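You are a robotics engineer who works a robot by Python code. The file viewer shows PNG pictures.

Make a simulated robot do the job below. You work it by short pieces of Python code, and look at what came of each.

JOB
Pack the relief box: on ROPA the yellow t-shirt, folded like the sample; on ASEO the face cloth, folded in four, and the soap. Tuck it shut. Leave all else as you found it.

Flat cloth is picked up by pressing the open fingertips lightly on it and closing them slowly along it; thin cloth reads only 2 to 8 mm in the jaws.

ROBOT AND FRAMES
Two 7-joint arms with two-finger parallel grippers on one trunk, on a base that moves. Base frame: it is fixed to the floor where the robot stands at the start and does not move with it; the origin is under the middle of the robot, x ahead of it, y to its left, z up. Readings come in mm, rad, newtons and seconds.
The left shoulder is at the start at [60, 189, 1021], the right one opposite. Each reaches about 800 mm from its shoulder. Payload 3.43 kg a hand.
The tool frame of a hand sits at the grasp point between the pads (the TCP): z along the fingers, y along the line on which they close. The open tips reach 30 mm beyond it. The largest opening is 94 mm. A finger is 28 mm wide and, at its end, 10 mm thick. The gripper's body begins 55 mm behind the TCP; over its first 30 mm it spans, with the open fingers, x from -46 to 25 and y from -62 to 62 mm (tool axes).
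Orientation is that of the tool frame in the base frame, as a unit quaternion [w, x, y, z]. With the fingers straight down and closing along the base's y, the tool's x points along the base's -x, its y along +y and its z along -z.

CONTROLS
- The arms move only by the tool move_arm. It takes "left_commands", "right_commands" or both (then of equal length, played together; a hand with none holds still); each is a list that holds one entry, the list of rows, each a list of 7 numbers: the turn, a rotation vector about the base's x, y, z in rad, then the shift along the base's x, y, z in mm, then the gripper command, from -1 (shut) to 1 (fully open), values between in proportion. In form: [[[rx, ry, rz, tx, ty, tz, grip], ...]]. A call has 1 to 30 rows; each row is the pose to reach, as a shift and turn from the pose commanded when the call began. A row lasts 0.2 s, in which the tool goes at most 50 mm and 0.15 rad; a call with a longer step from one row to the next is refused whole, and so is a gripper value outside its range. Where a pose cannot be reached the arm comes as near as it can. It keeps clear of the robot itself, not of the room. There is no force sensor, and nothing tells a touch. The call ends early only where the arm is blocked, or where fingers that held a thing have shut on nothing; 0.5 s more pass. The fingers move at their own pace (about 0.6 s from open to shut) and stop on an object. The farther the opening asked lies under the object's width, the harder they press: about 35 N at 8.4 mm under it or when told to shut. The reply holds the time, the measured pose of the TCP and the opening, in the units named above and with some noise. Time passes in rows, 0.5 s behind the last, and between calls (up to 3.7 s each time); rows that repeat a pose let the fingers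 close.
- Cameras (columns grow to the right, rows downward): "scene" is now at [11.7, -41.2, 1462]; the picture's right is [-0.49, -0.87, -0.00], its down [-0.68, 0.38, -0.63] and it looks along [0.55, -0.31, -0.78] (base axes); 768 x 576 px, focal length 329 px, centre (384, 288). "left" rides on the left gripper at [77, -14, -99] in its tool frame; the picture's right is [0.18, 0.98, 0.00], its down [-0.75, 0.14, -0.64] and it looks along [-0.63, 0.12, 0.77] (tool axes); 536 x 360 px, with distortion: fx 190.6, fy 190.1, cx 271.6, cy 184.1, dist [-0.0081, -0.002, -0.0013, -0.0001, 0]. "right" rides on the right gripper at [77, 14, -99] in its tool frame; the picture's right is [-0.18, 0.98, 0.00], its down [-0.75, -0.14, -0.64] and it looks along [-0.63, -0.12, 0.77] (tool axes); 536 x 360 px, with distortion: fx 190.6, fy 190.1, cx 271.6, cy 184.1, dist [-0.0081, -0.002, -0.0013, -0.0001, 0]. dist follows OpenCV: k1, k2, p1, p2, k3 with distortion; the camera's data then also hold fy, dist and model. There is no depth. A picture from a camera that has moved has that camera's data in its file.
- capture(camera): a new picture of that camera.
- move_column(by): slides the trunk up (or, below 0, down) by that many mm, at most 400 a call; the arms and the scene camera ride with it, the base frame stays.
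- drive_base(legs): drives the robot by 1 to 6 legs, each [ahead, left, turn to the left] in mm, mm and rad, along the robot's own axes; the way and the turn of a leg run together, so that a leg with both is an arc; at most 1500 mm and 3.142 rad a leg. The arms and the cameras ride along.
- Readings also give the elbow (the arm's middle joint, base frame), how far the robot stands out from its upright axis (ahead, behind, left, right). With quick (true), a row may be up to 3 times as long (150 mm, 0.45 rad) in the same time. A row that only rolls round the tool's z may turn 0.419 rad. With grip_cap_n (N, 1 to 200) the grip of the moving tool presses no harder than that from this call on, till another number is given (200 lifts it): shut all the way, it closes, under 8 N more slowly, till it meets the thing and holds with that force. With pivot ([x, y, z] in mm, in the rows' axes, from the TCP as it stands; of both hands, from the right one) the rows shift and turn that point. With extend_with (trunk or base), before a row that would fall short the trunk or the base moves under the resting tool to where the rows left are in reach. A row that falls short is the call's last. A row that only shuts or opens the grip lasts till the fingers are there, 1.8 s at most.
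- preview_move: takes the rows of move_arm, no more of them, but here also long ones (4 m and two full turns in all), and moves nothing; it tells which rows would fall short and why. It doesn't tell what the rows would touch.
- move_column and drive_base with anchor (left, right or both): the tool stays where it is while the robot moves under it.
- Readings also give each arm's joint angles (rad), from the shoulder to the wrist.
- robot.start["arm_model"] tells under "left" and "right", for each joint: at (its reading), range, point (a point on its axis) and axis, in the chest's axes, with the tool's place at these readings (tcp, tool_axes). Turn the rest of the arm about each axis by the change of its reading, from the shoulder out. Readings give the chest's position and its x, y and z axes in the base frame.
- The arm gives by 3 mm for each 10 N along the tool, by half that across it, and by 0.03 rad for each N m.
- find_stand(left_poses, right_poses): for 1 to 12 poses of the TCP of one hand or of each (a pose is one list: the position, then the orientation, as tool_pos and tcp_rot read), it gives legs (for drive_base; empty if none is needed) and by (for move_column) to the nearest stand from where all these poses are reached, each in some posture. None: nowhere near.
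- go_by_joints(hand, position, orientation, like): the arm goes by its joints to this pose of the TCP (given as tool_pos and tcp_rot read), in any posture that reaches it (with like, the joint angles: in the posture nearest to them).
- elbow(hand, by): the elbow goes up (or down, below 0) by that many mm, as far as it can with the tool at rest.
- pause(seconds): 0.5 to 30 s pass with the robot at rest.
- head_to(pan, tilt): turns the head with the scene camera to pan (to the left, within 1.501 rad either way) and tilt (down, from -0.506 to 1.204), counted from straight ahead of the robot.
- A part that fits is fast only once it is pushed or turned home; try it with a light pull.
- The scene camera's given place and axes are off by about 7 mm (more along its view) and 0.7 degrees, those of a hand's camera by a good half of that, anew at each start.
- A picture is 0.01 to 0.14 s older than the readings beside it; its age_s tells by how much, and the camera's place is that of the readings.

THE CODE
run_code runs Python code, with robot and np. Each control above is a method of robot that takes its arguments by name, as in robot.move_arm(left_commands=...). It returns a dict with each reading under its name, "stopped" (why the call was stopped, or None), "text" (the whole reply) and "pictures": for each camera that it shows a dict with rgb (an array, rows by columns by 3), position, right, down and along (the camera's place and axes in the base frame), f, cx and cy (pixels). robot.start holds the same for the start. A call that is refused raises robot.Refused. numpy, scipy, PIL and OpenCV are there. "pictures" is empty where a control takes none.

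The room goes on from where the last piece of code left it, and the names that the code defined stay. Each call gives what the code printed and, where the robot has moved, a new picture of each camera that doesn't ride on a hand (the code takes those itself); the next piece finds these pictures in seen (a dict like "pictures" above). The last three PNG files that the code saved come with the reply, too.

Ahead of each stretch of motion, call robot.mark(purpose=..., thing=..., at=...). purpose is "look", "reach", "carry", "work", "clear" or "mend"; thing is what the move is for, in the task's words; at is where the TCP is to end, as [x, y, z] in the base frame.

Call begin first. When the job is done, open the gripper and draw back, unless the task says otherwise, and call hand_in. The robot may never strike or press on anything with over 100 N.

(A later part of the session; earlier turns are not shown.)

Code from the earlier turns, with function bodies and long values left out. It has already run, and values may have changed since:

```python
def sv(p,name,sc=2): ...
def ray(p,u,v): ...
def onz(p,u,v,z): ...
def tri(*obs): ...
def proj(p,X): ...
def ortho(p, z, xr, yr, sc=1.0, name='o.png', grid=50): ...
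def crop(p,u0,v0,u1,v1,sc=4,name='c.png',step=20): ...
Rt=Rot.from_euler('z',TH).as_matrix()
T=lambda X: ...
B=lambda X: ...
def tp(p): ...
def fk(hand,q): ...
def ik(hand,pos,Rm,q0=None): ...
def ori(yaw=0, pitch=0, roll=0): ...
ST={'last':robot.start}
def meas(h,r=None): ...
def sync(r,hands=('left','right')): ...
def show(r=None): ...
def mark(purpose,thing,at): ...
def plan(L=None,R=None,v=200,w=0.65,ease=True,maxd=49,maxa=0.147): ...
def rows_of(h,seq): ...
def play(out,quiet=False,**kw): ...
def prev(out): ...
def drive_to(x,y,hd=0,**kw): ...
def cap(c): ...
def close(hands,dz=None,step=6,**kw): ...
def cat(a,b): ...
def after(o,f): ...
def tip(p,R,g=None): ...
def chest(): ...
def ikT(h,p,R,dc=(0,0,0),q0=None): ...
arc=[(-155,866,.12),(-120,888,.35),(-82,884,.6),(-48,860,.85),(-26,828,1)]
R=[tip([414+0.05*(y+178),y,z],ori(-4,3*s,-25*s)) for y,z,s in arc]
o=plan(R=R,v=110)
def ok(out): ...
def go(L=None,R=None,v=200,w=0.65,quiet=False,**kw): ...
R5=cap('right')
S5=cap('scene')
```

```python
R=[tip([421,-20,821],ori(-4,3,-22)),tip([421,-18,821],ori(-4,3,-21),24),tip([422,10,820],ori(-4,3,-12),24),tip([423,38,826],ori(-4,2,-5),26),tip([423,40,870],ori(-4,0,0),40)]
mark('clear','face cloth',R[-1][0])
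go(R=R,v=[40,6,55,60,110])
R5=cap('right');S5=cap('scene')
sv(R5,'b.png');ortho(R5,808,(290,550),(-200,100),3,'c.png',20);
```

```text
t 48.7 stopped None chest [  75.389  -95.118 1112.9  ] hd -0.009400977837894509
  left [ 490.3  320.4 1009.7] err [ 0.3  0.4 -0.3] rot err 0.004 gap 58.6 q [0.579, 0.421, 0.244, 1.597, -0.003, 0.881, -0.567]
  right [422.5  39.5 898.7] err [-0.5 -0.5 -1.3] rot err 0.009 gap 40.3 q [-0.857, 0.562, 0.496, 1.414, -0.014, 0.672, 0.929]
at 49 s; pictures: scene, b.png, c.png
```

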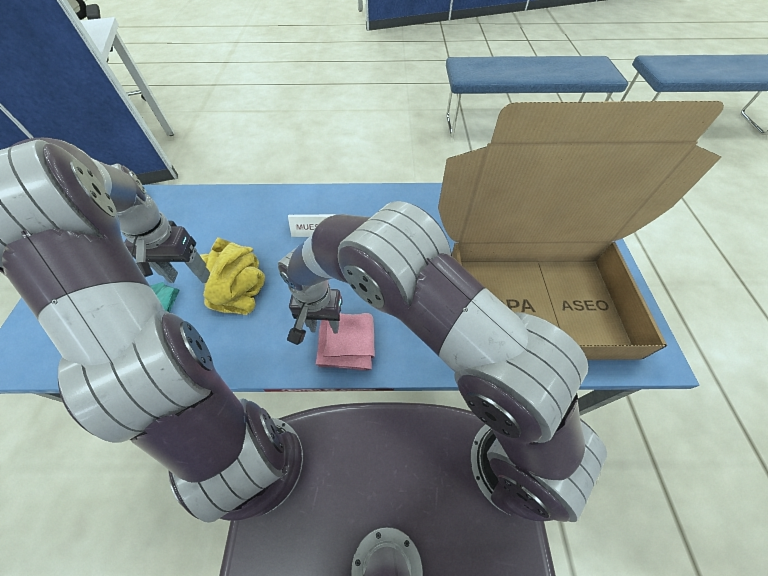

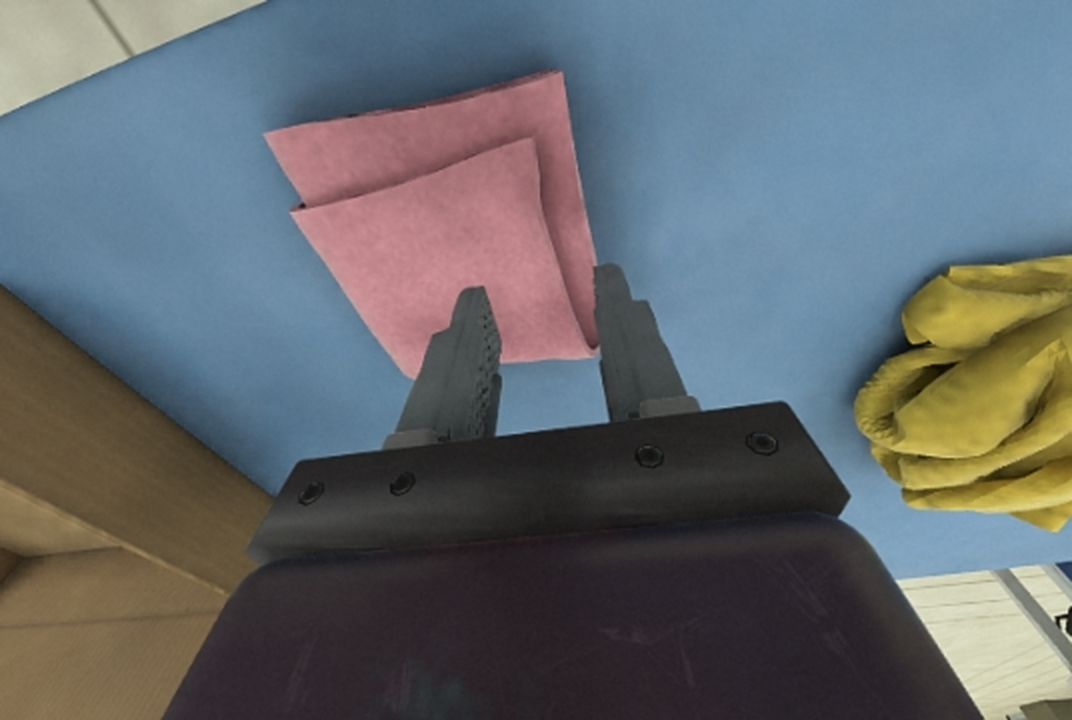

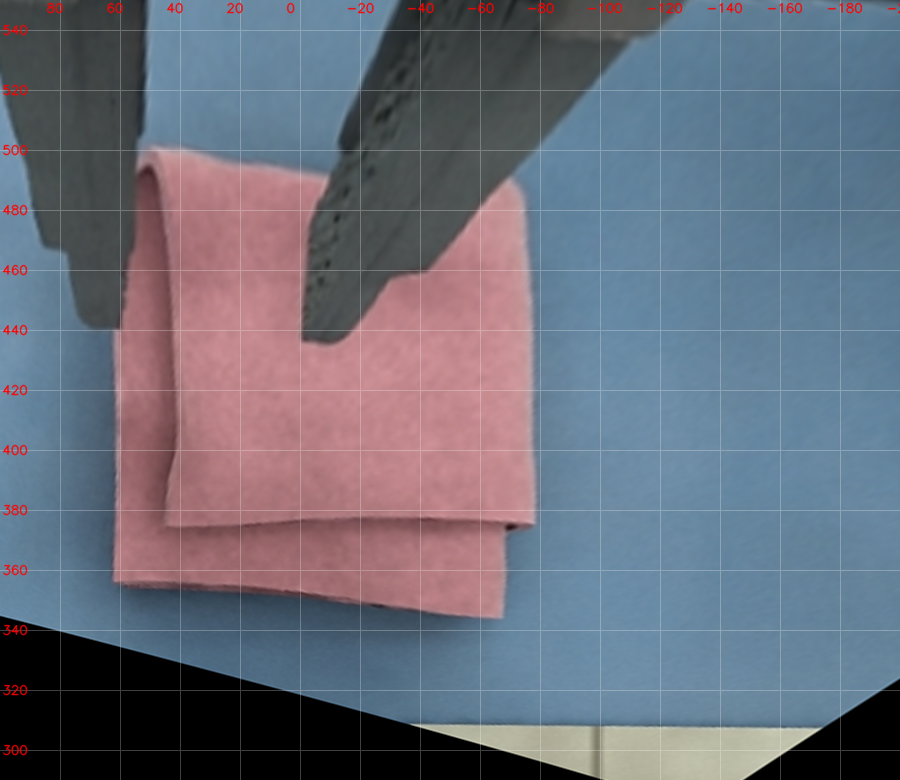

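```python
ortho(S5,803,(330,720),(-800,-260),2,'a.png',20);ortho(S5,882,(330,720),(-800,-260),2,'b.png',20);crop(S5,430,90,730,370,4,'c.png');
```

```text
at 49 s; pictures: a.png, b.png, c.png
```

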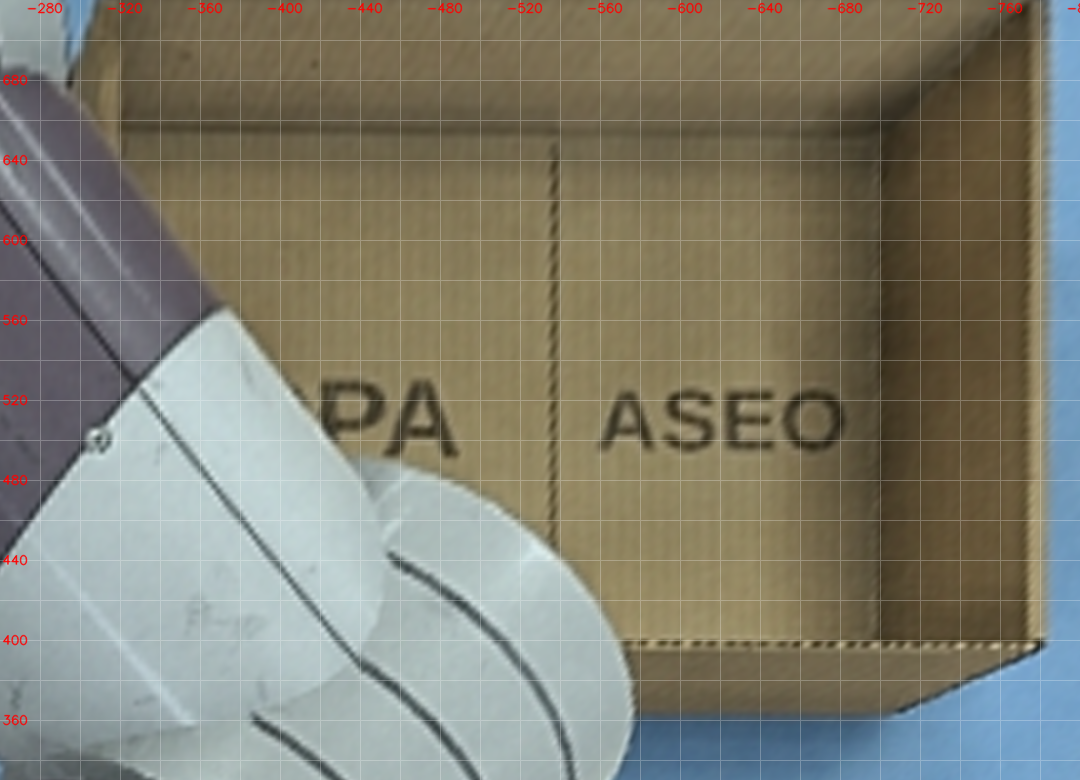

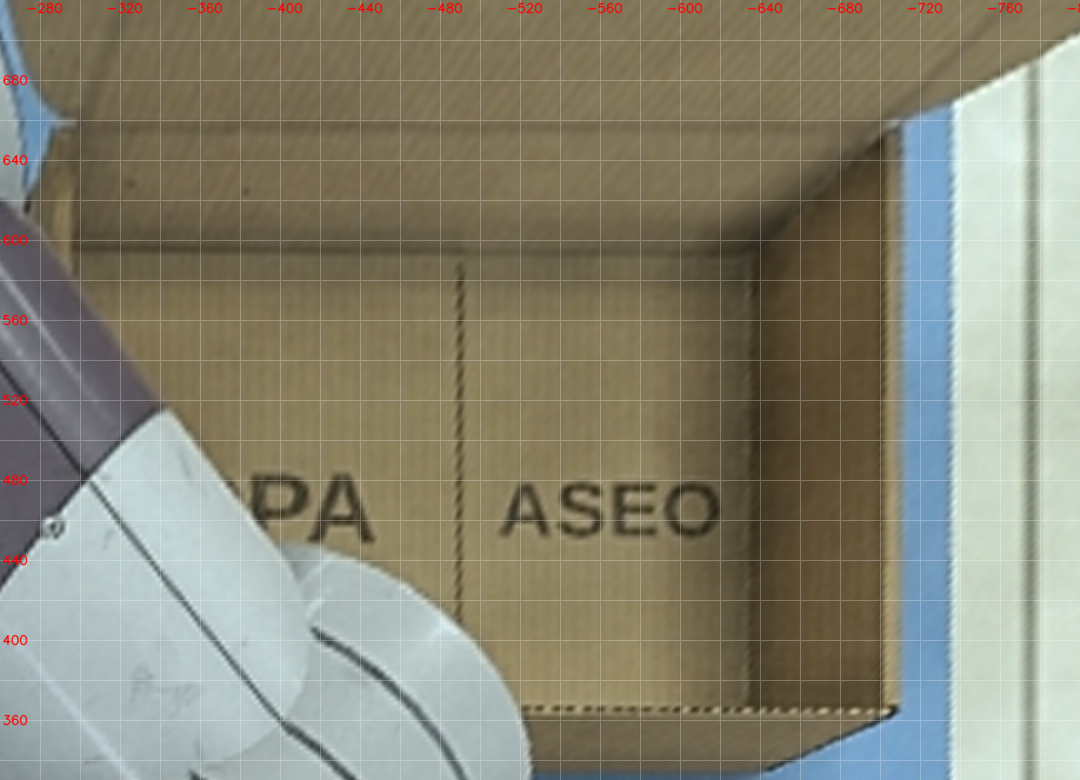

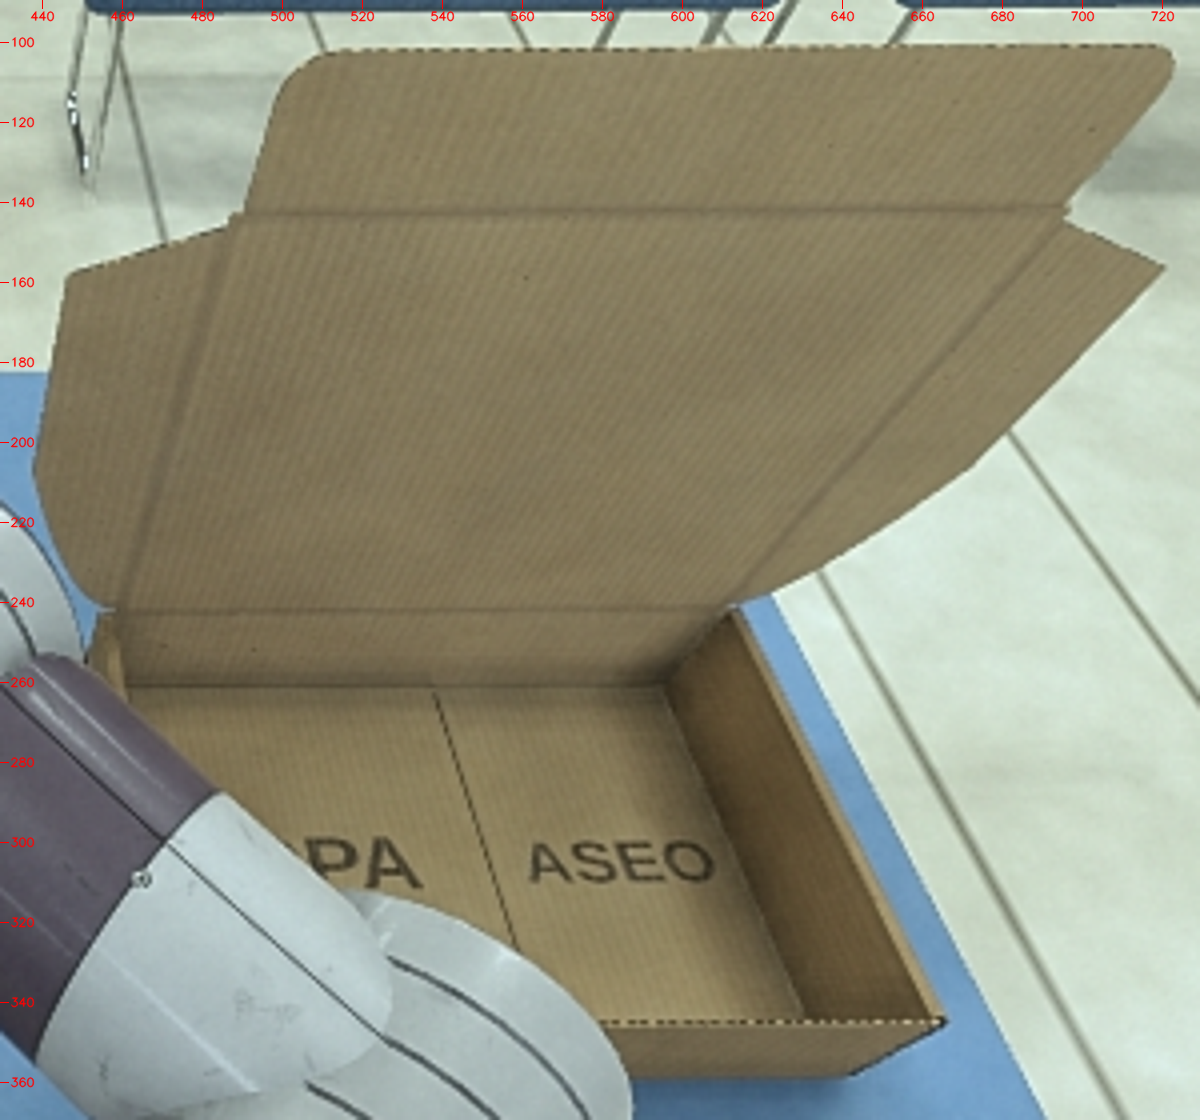

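```python
mark('reach','face cloth',[430,-12,835])
go(R=[([429,-6,872],ori(-3),52),([430,-12,852],None,54),([430,-12,835],)],v=[130,80,45])
play(close(['right']))
mark('carry','face cloth',[432,-30,895])
go(R=[([430,-12,865],),([432,-30,895],)],v=90)
R5=cap('right');L5=cap('left')
sv(R5,'b.png');sv(L5,'c.png')
```

```text
t 50.3 stopped None chest [  74.025  -95.742 1113.3  ] hd -0.009400977837894509
  left [ 489.3  320.1 1010.1] err [-0.7  0.1  0.1] rot err 0.003 gap 58.6 q [0.579, 0.422, 0.244, 1.597, -0.003, 0.88, -0.567]
  right [430.3 -11.6 839.9] err [0.3 0.4 4.9] rot err 0.012 gap 52.6 q [-0.756, 0.604, 0.595, 1.466, -0.019, 0.482, 0.824]
t 53.8 stopped None chest [  74.415  -95.827 1113.   ] hd -0.009400977837894509
  left [ 489.6  320.2 1010.2] err [-0.4  0.2  0.2] rot err 0.004 gap 58.6 q [0.579, 0.422, 0.244, 1.597, -0.003, 0.881, -0.567]
  right [430.4 -11.7 839.8] err [0.4 0.3 4.8] rot err 0.015 gap 12.5 q [-0.759, 0.599, 0.599, 1.471, -0.028, 0.471, 0.831]
t 55.1 stopped None chest [  75.563  -95.258 1112.9  ] hd -0.009400977837894509
  left [ 490.3  320.5 1009.9] err [ 0.3  0.5 -0.1] rot err 0.004 gap 58.6 q [0.581, 0.421, 0.244, 1.597, -0.003, 0.881, -0.567]
  right [431.7 -30.4 893.9] err [-0.3 -0.4 -1.1] rot err 0.017 gap 12.0 q [-0.724, 0.442, 0.572, 1.573, -0.028, 0.559, 0.794]
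at 55 s; pictures: scene, b.png, c.png
```

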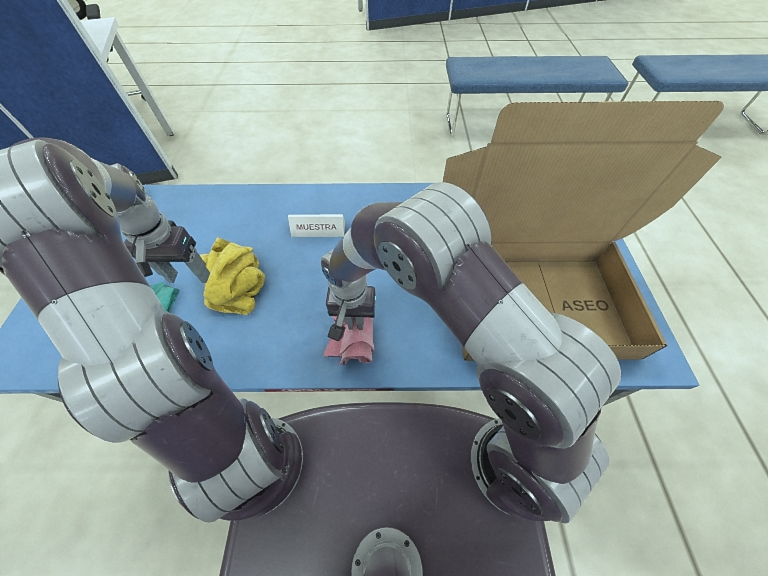

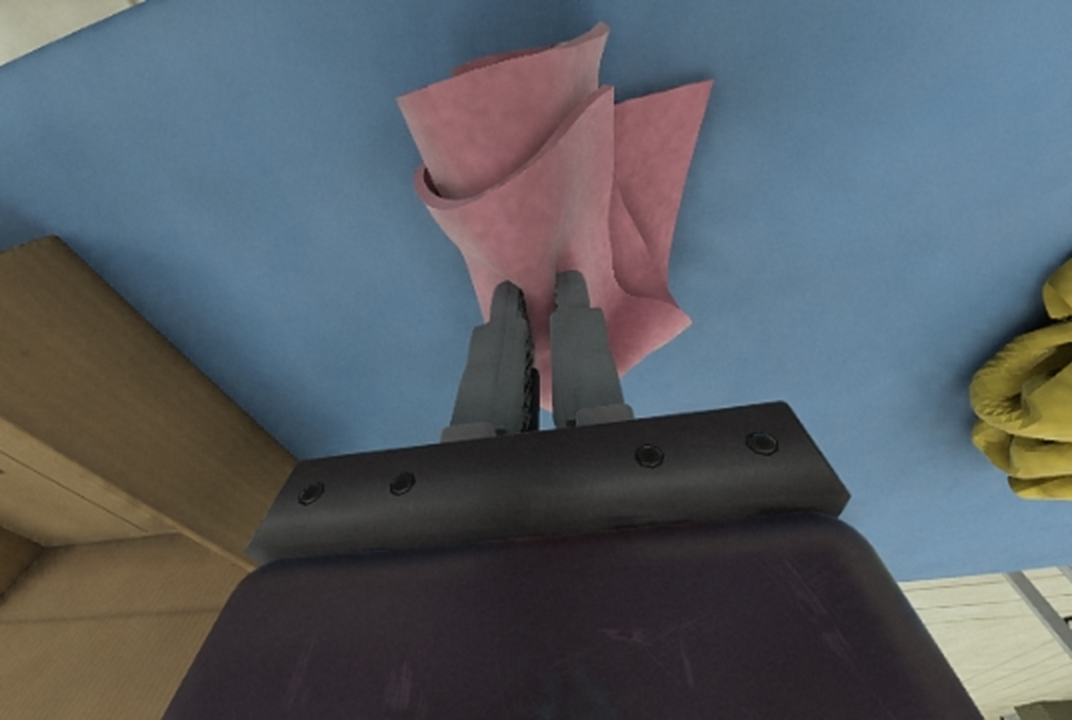

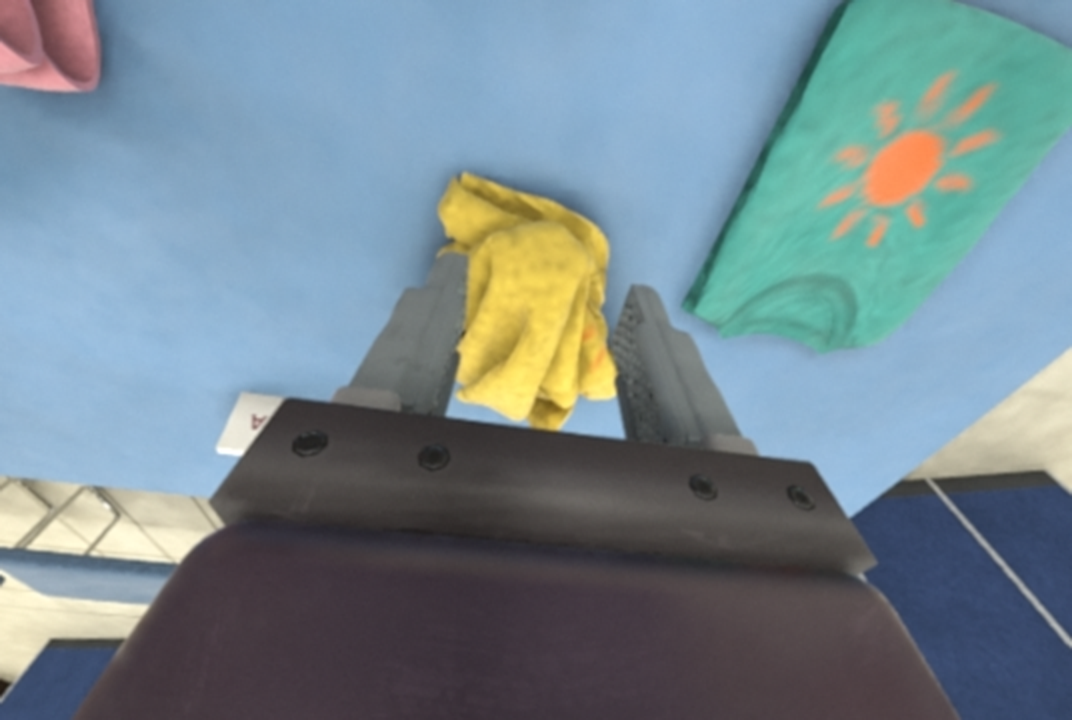

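```python
S5=cap('scene');crop(S5,300,290,400,380,10,'a.png',10);crop(R5,180,0,380,220,5,'b.png');crop(L5,0,0,80,70,10,'c.png');
```

```text
at 55 s; pictures: a.png, b.png, c.png
```

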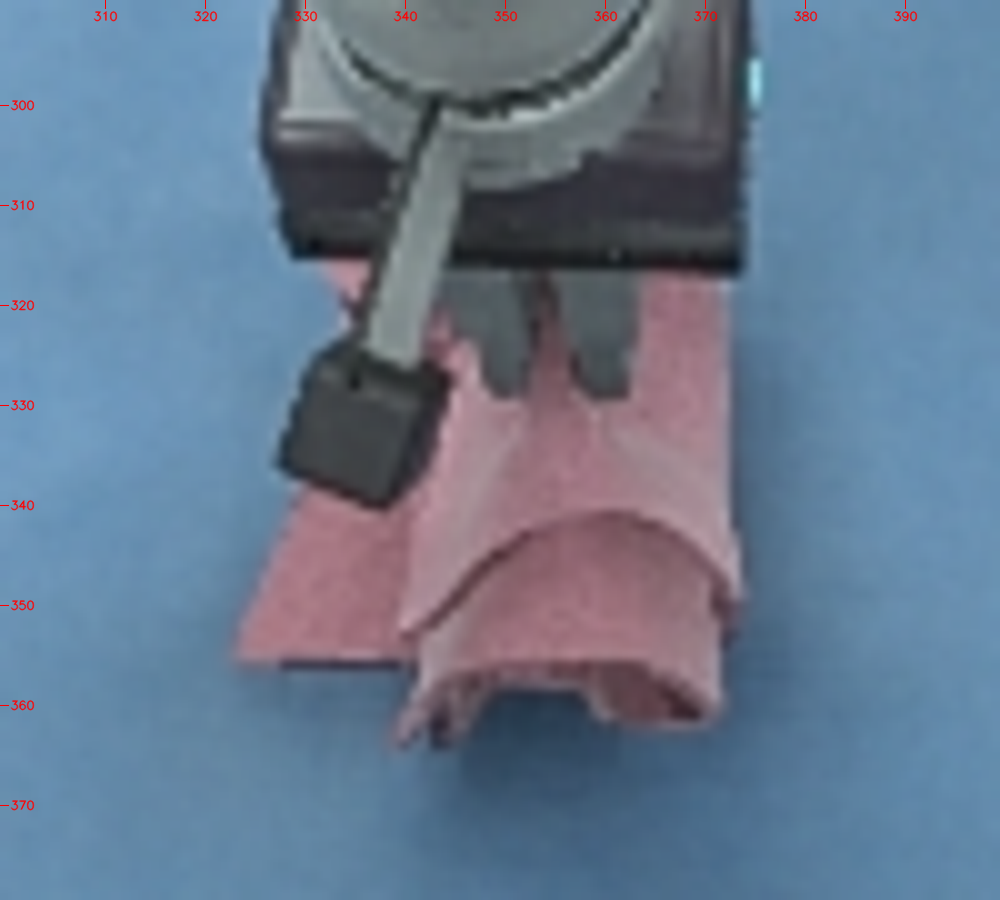

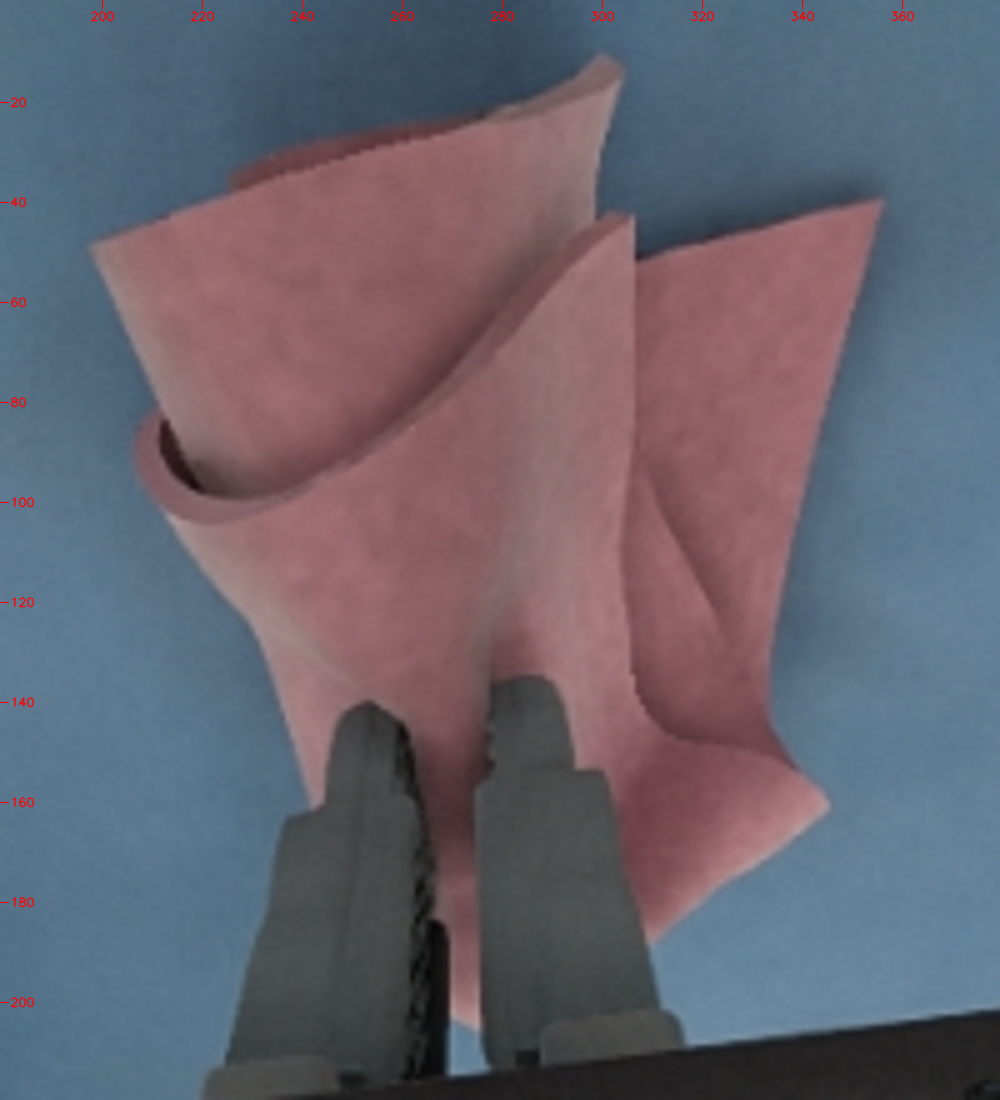

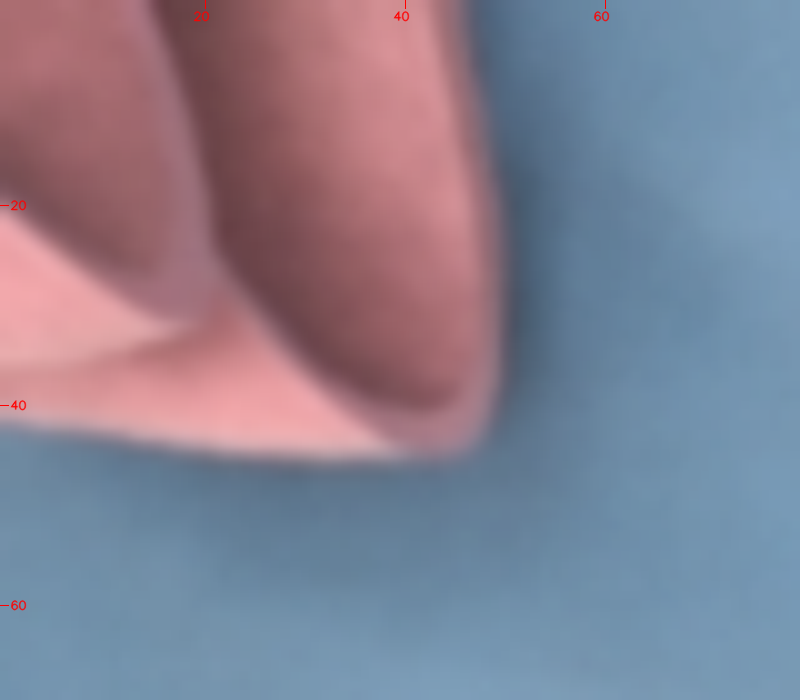

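```python
R=[([434,-90,970],),([436,-230,1012],),([436,-390,1005],),([436,-460,935],),([445,-520,895],),([462,-590,872],)]
mark('carry','face cloth',[462,-590,872])
go(R=R,v=[170,220,220,160,110,90])
R5=cap('right');sv(R5,'b.png');ortho(R5,808,(340,660),(-740,-440),3,'c.png',20);
```

```text
t 61.0 stopped None chest [  75.605  -97.416 1113.1  ] hd -0.009400977837894509
  left [ 490.2  319.1 1010.3] err [ 0.2 -0.9  0.3] rot err 0.005 gap 58.6 q [0.581, 0.421, 0.244, 1.597, -0.002, 0.88, -0.569]
  right [ 461.6 -590.2  870.5] err [-0.4 -0.2 -1.5] rot err 0.016 gap 12.0 q [0.735, 0.651, 0.497, 1.356, -0.012, 0.623, -0.677]
at 61 s; pictures: scene, b.png, c.png
```

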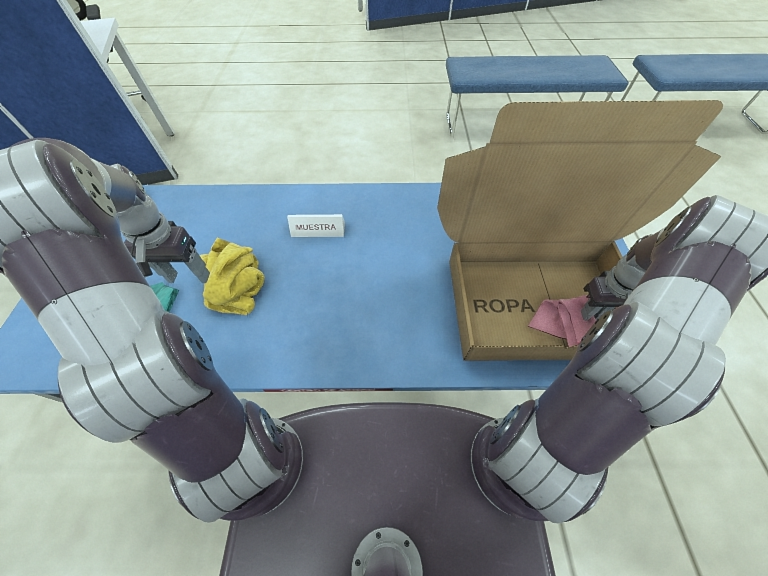

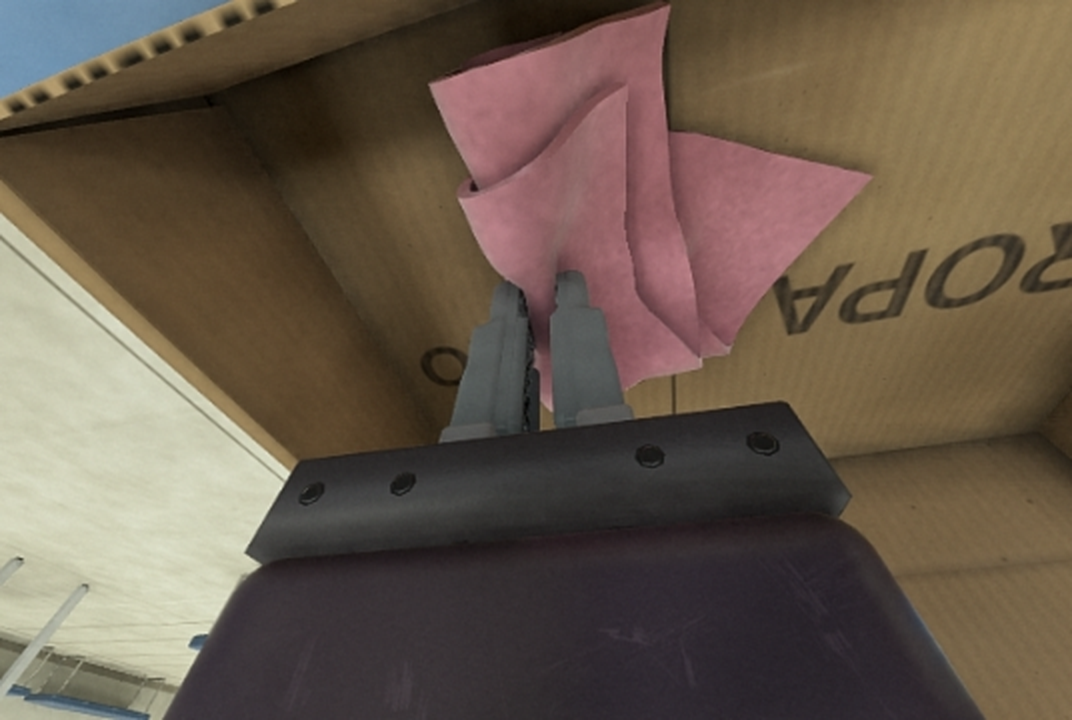

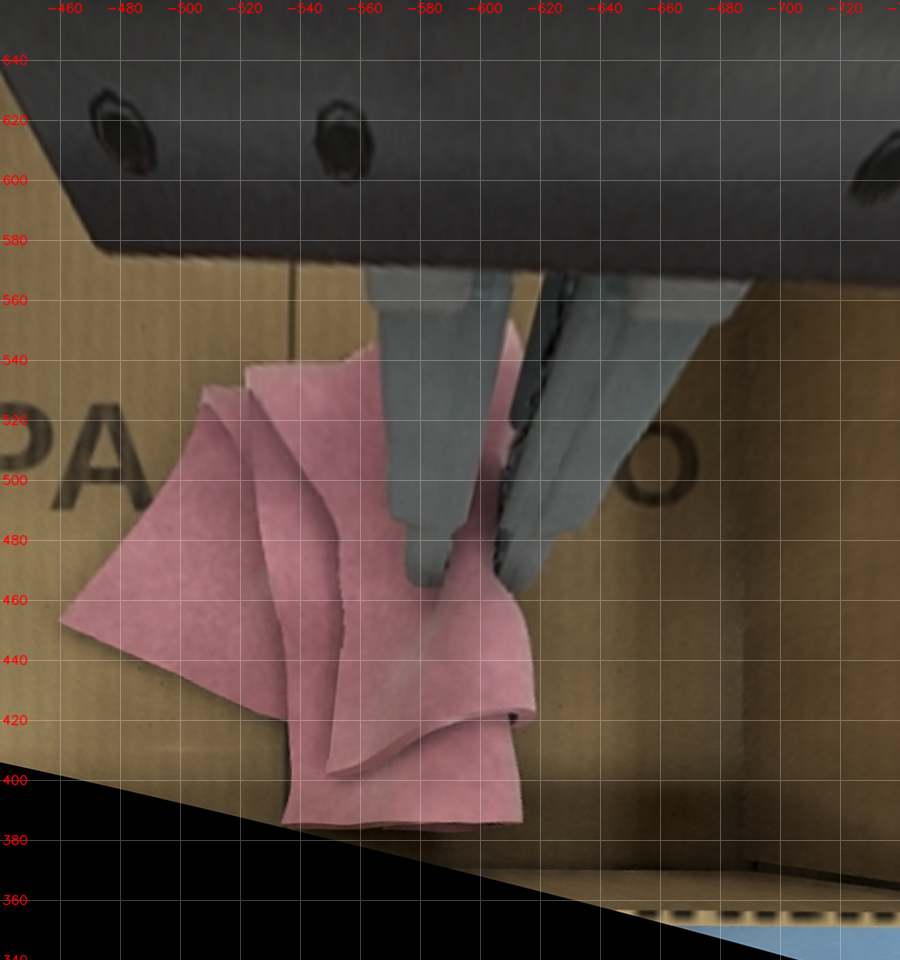

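```python
mark('carry','face cloth',[545,-645,868])
go(R=[([510,-612,870],ori(-3,3)),([548,-645,868],ori(-3,7))],v=70)
R5=cap('right');sv(R5,'b.png');ortho(R5,806,(380,680),(-740,-440),3,'c.png',20);
```

```text
t 63.4 stopped None chest [  75.779  -97.556 1113.1  ] hd -0.009400977837894509
  left [ 490.2  319.  1010.3] err [ 0.2 -1.   0.3] rot err 0.005 gap 58.6 q [0.583, 0.419, 0.244, 1.599, -0.002, 0.88, -0.569]
  right [ 548.2 -645.   866.8] err [ 0.2 -0.  -1.2] rot err 0.013 gap 12.0 q [0.731, 0.983, 0.302, 0.958, 0.103, 0.801, -0.752]
at 64 s; pictures: scene, b.png, c.png
```

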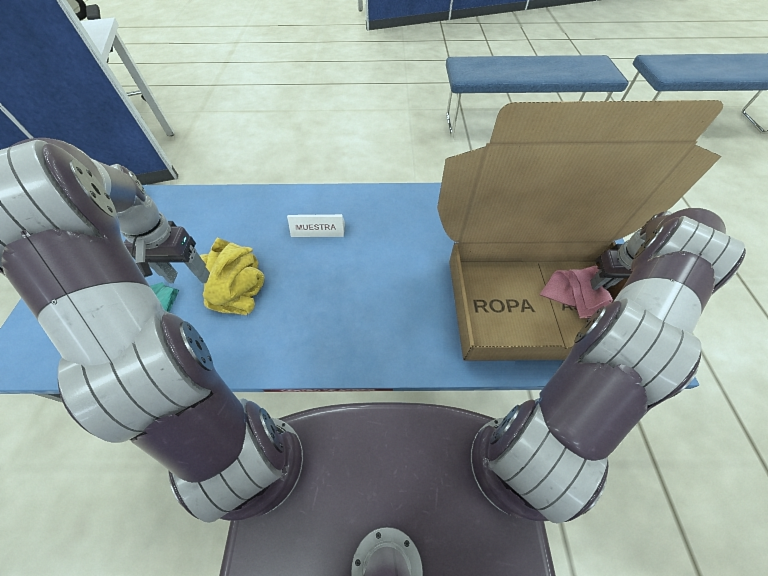

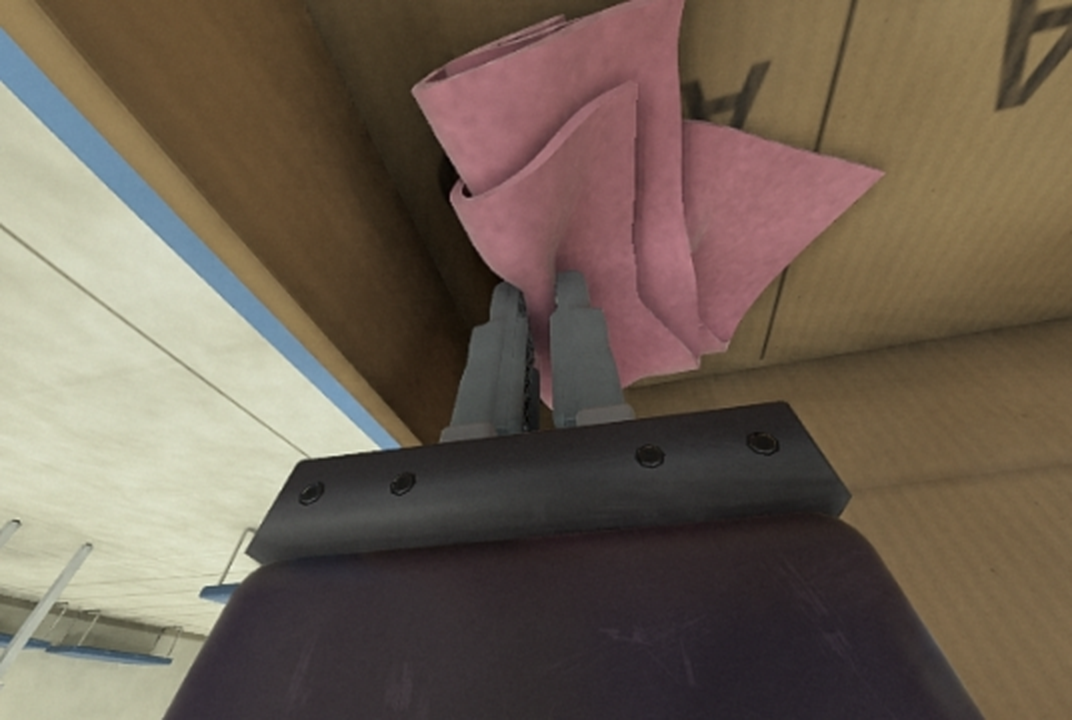

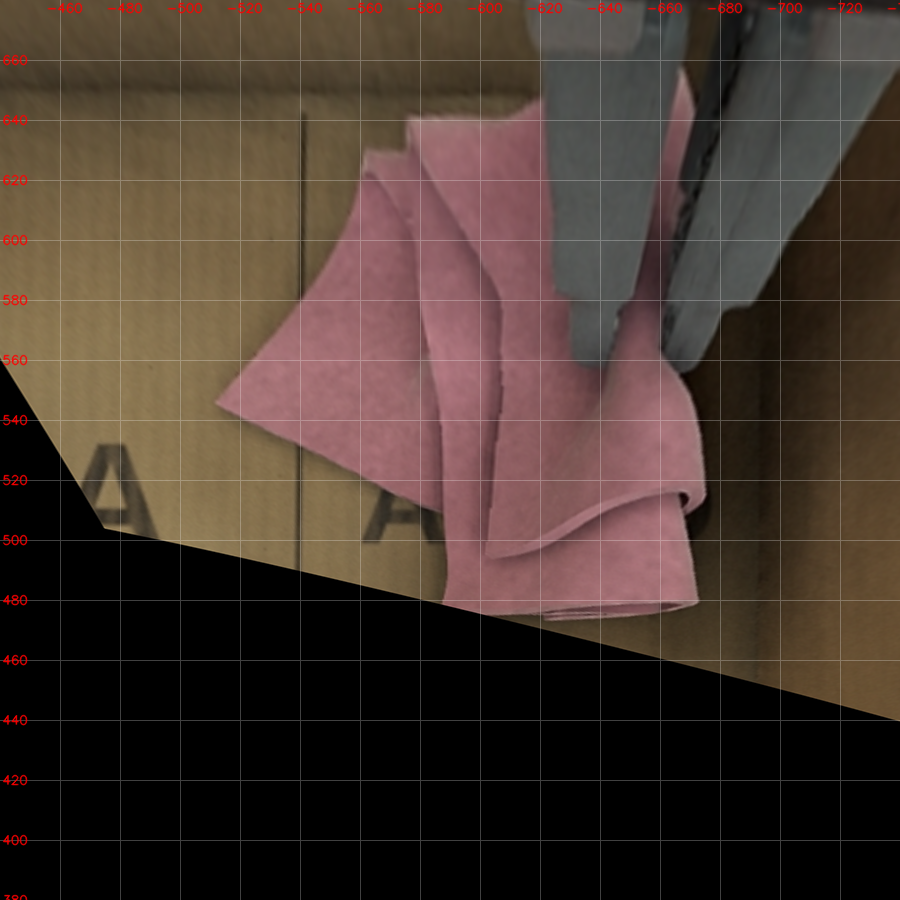

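```python
mark('mend','face cloth',[540,-615,897])
go(R=[([546,-640,888],ori(-3,6)),([540,-615,897],ori(-3,5))],v=60)
R5=cap('right');sv(R5,'b.png');ortho(R5,806,(380,680),(-740,-440),3,'c.png',20);
```

```text
t 64.8 stopped None chest [  75.702  -97.438 1113.1  ] hd -0.009400977837894509
  left [ 490.2  319.1 1010.2] err [ 0.2 -0.9  0.2] rot err 0.005 gap 58.6 q [0.581, 0.421, 0.244, 1.599, -0.003, 0.88, -0.569]
  right [ 539.5 -614.9  895.6] err [-0.5  0.1 -1.4] rot err 0.018 gap 12.0 q [0.691, 0.824, 0.353, 1.101, 0.073, 0.78, -0.691]
at 65 s; pictures: scene, b.png, c.png
```

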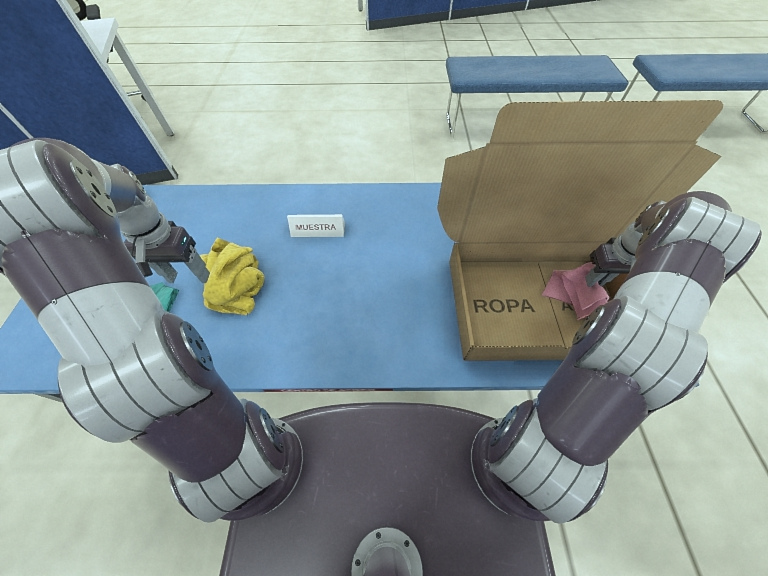

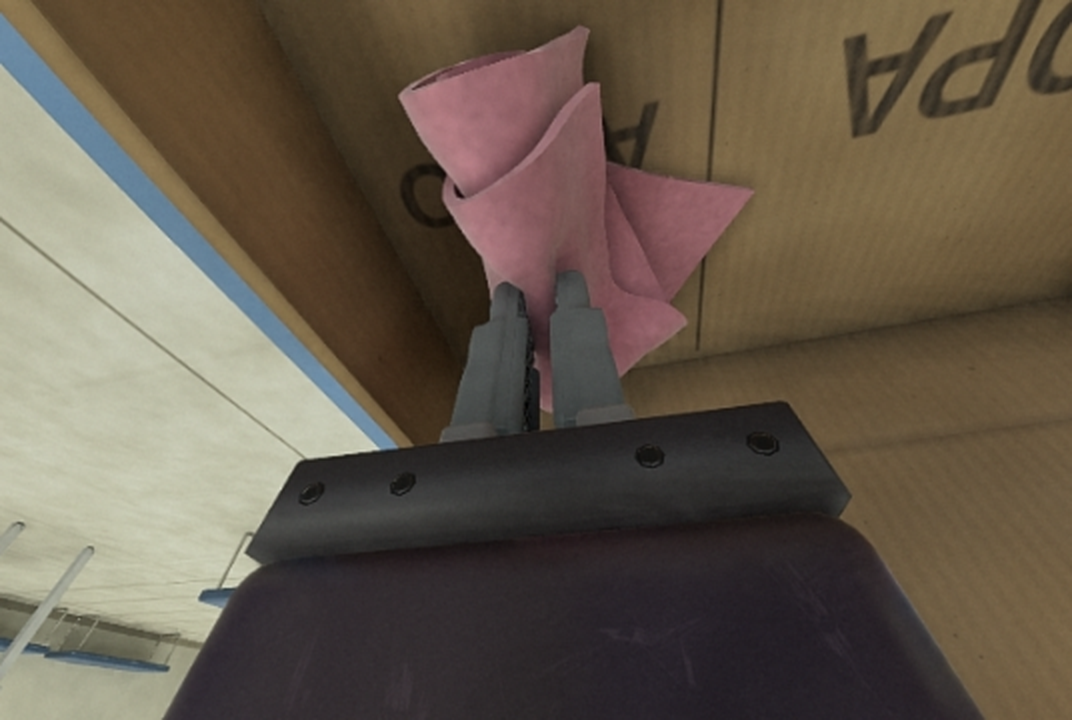

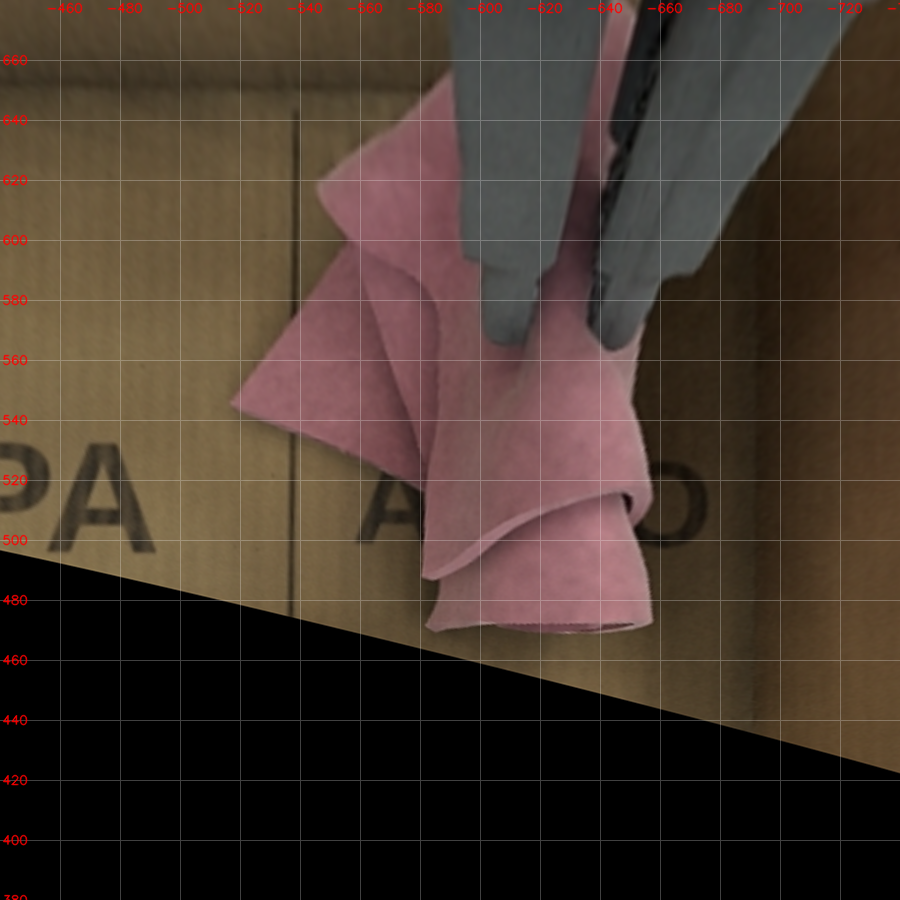

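```python
mark('mend','face cloth',[455,-605,950])
go(R=[([520,-610,940],ori(-3,4)),([455,-605,950],ori(-3,0))],v=100)
R5=cap('right');S5=cap('scene');sv(R5,'b.png');crop(S5,520,250,660,370,7,'c.png');
```

```text
t 66.6 stopped None chest [  75.486  -97.493 1113.1  ] hd -0.009400977837894509
  left [ 490.3  319.1 1010.2] err [ 0.3 -0.9  0.2] rot err 0.005 gap 58.6 q [0.581, 0.421, 0.244, 1.597, -0.003, 0.881, -0.569]
  right [ 454.2 -605.2  948.8] err [-0.8 -0.2 -1.2] rot err 0.016 gap 12.0 q [0.771, 0.522, 0.426, 1.382, -0.007, 0.796, -0.717]
at 67 s; pictures: scene, b.png, c.png
```

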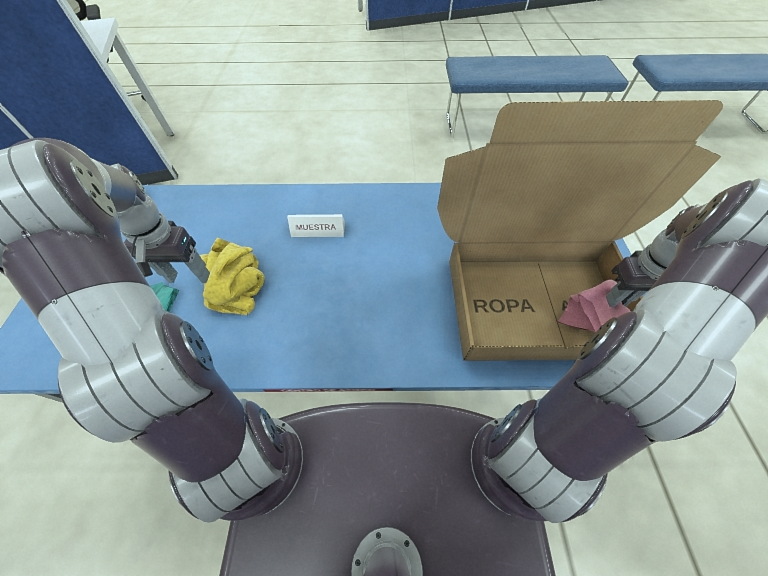

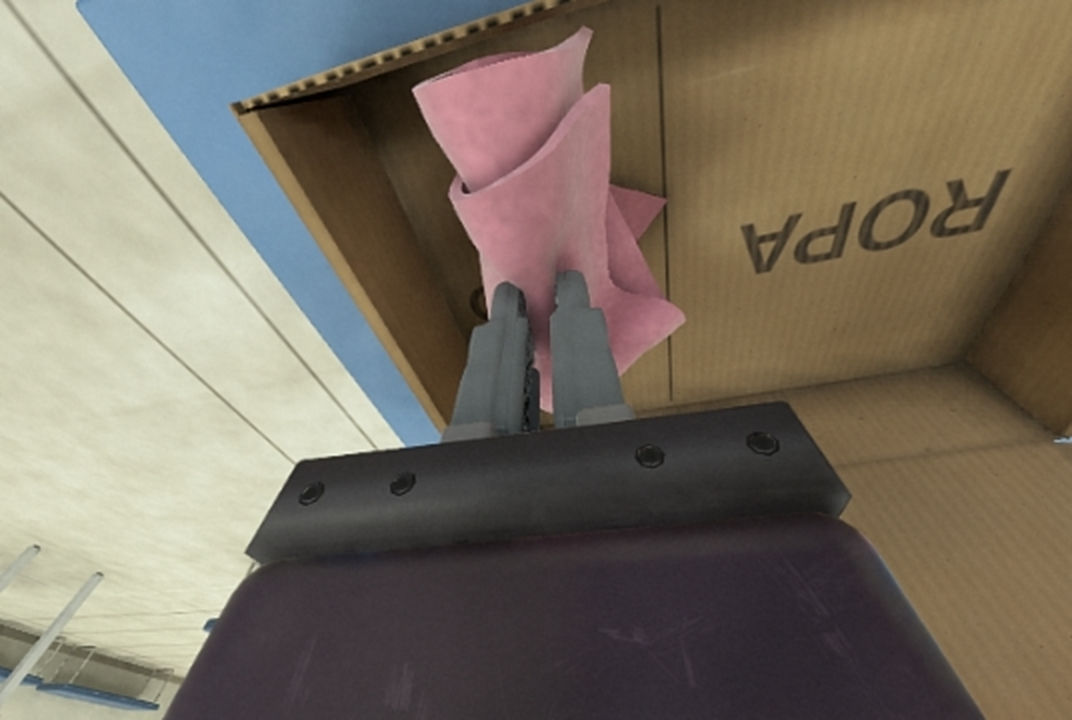

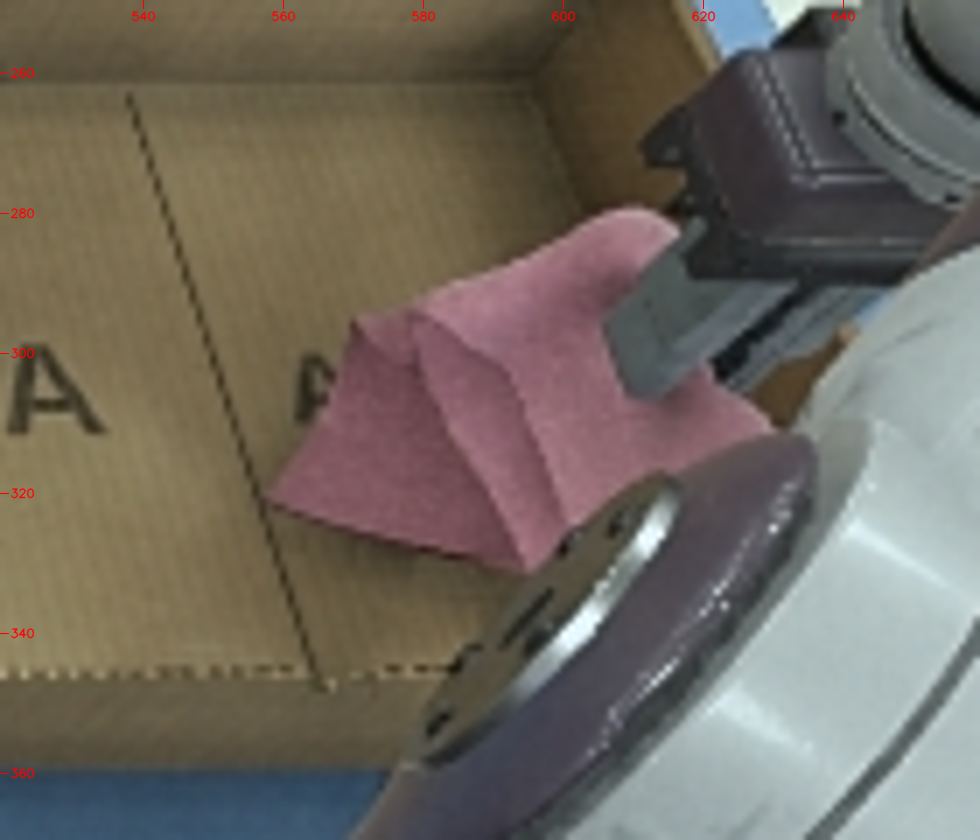

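```python
print(tri((R5,333,101),(S5,557.5,321)))
mark('carry','face cloth',[525,-618,885])
go(R=[([487,-612,928],ori(-3,1)),([515,-622,902],ori(-3,2)),([525,-622,885],ori(-3,3))],v=70)
R5=cap('right');sv(R5,'b.png');ortho(R5,806,(380,680),(-740,-440),3,'c.png',20);
```

```text
(array([ 464.376, -536.027,  807.571]), [2.5, 2.5])
t 69.0 stopped None chest [  75.681  -97.535 1113.1  ] hd -0.009400977837894509
  left [ 490.   319.1 1010.3] err [ 0.  -0.9  0.3] rot err 0.005 gap 58.6 q [0.583, 0.419, 0.244, 1.599, -0.002, 0.88, -0.569]
  right [ 524.8 -622.1  883. ] err [-0.2 -0.1 -2. ] rot err 0.011 gap 12.0 q [0.712, 0.848, 0.358, 1.093, 0.042, 0.794, -0.695]
at 69 s; pictures: scene, b.png, c.png
```

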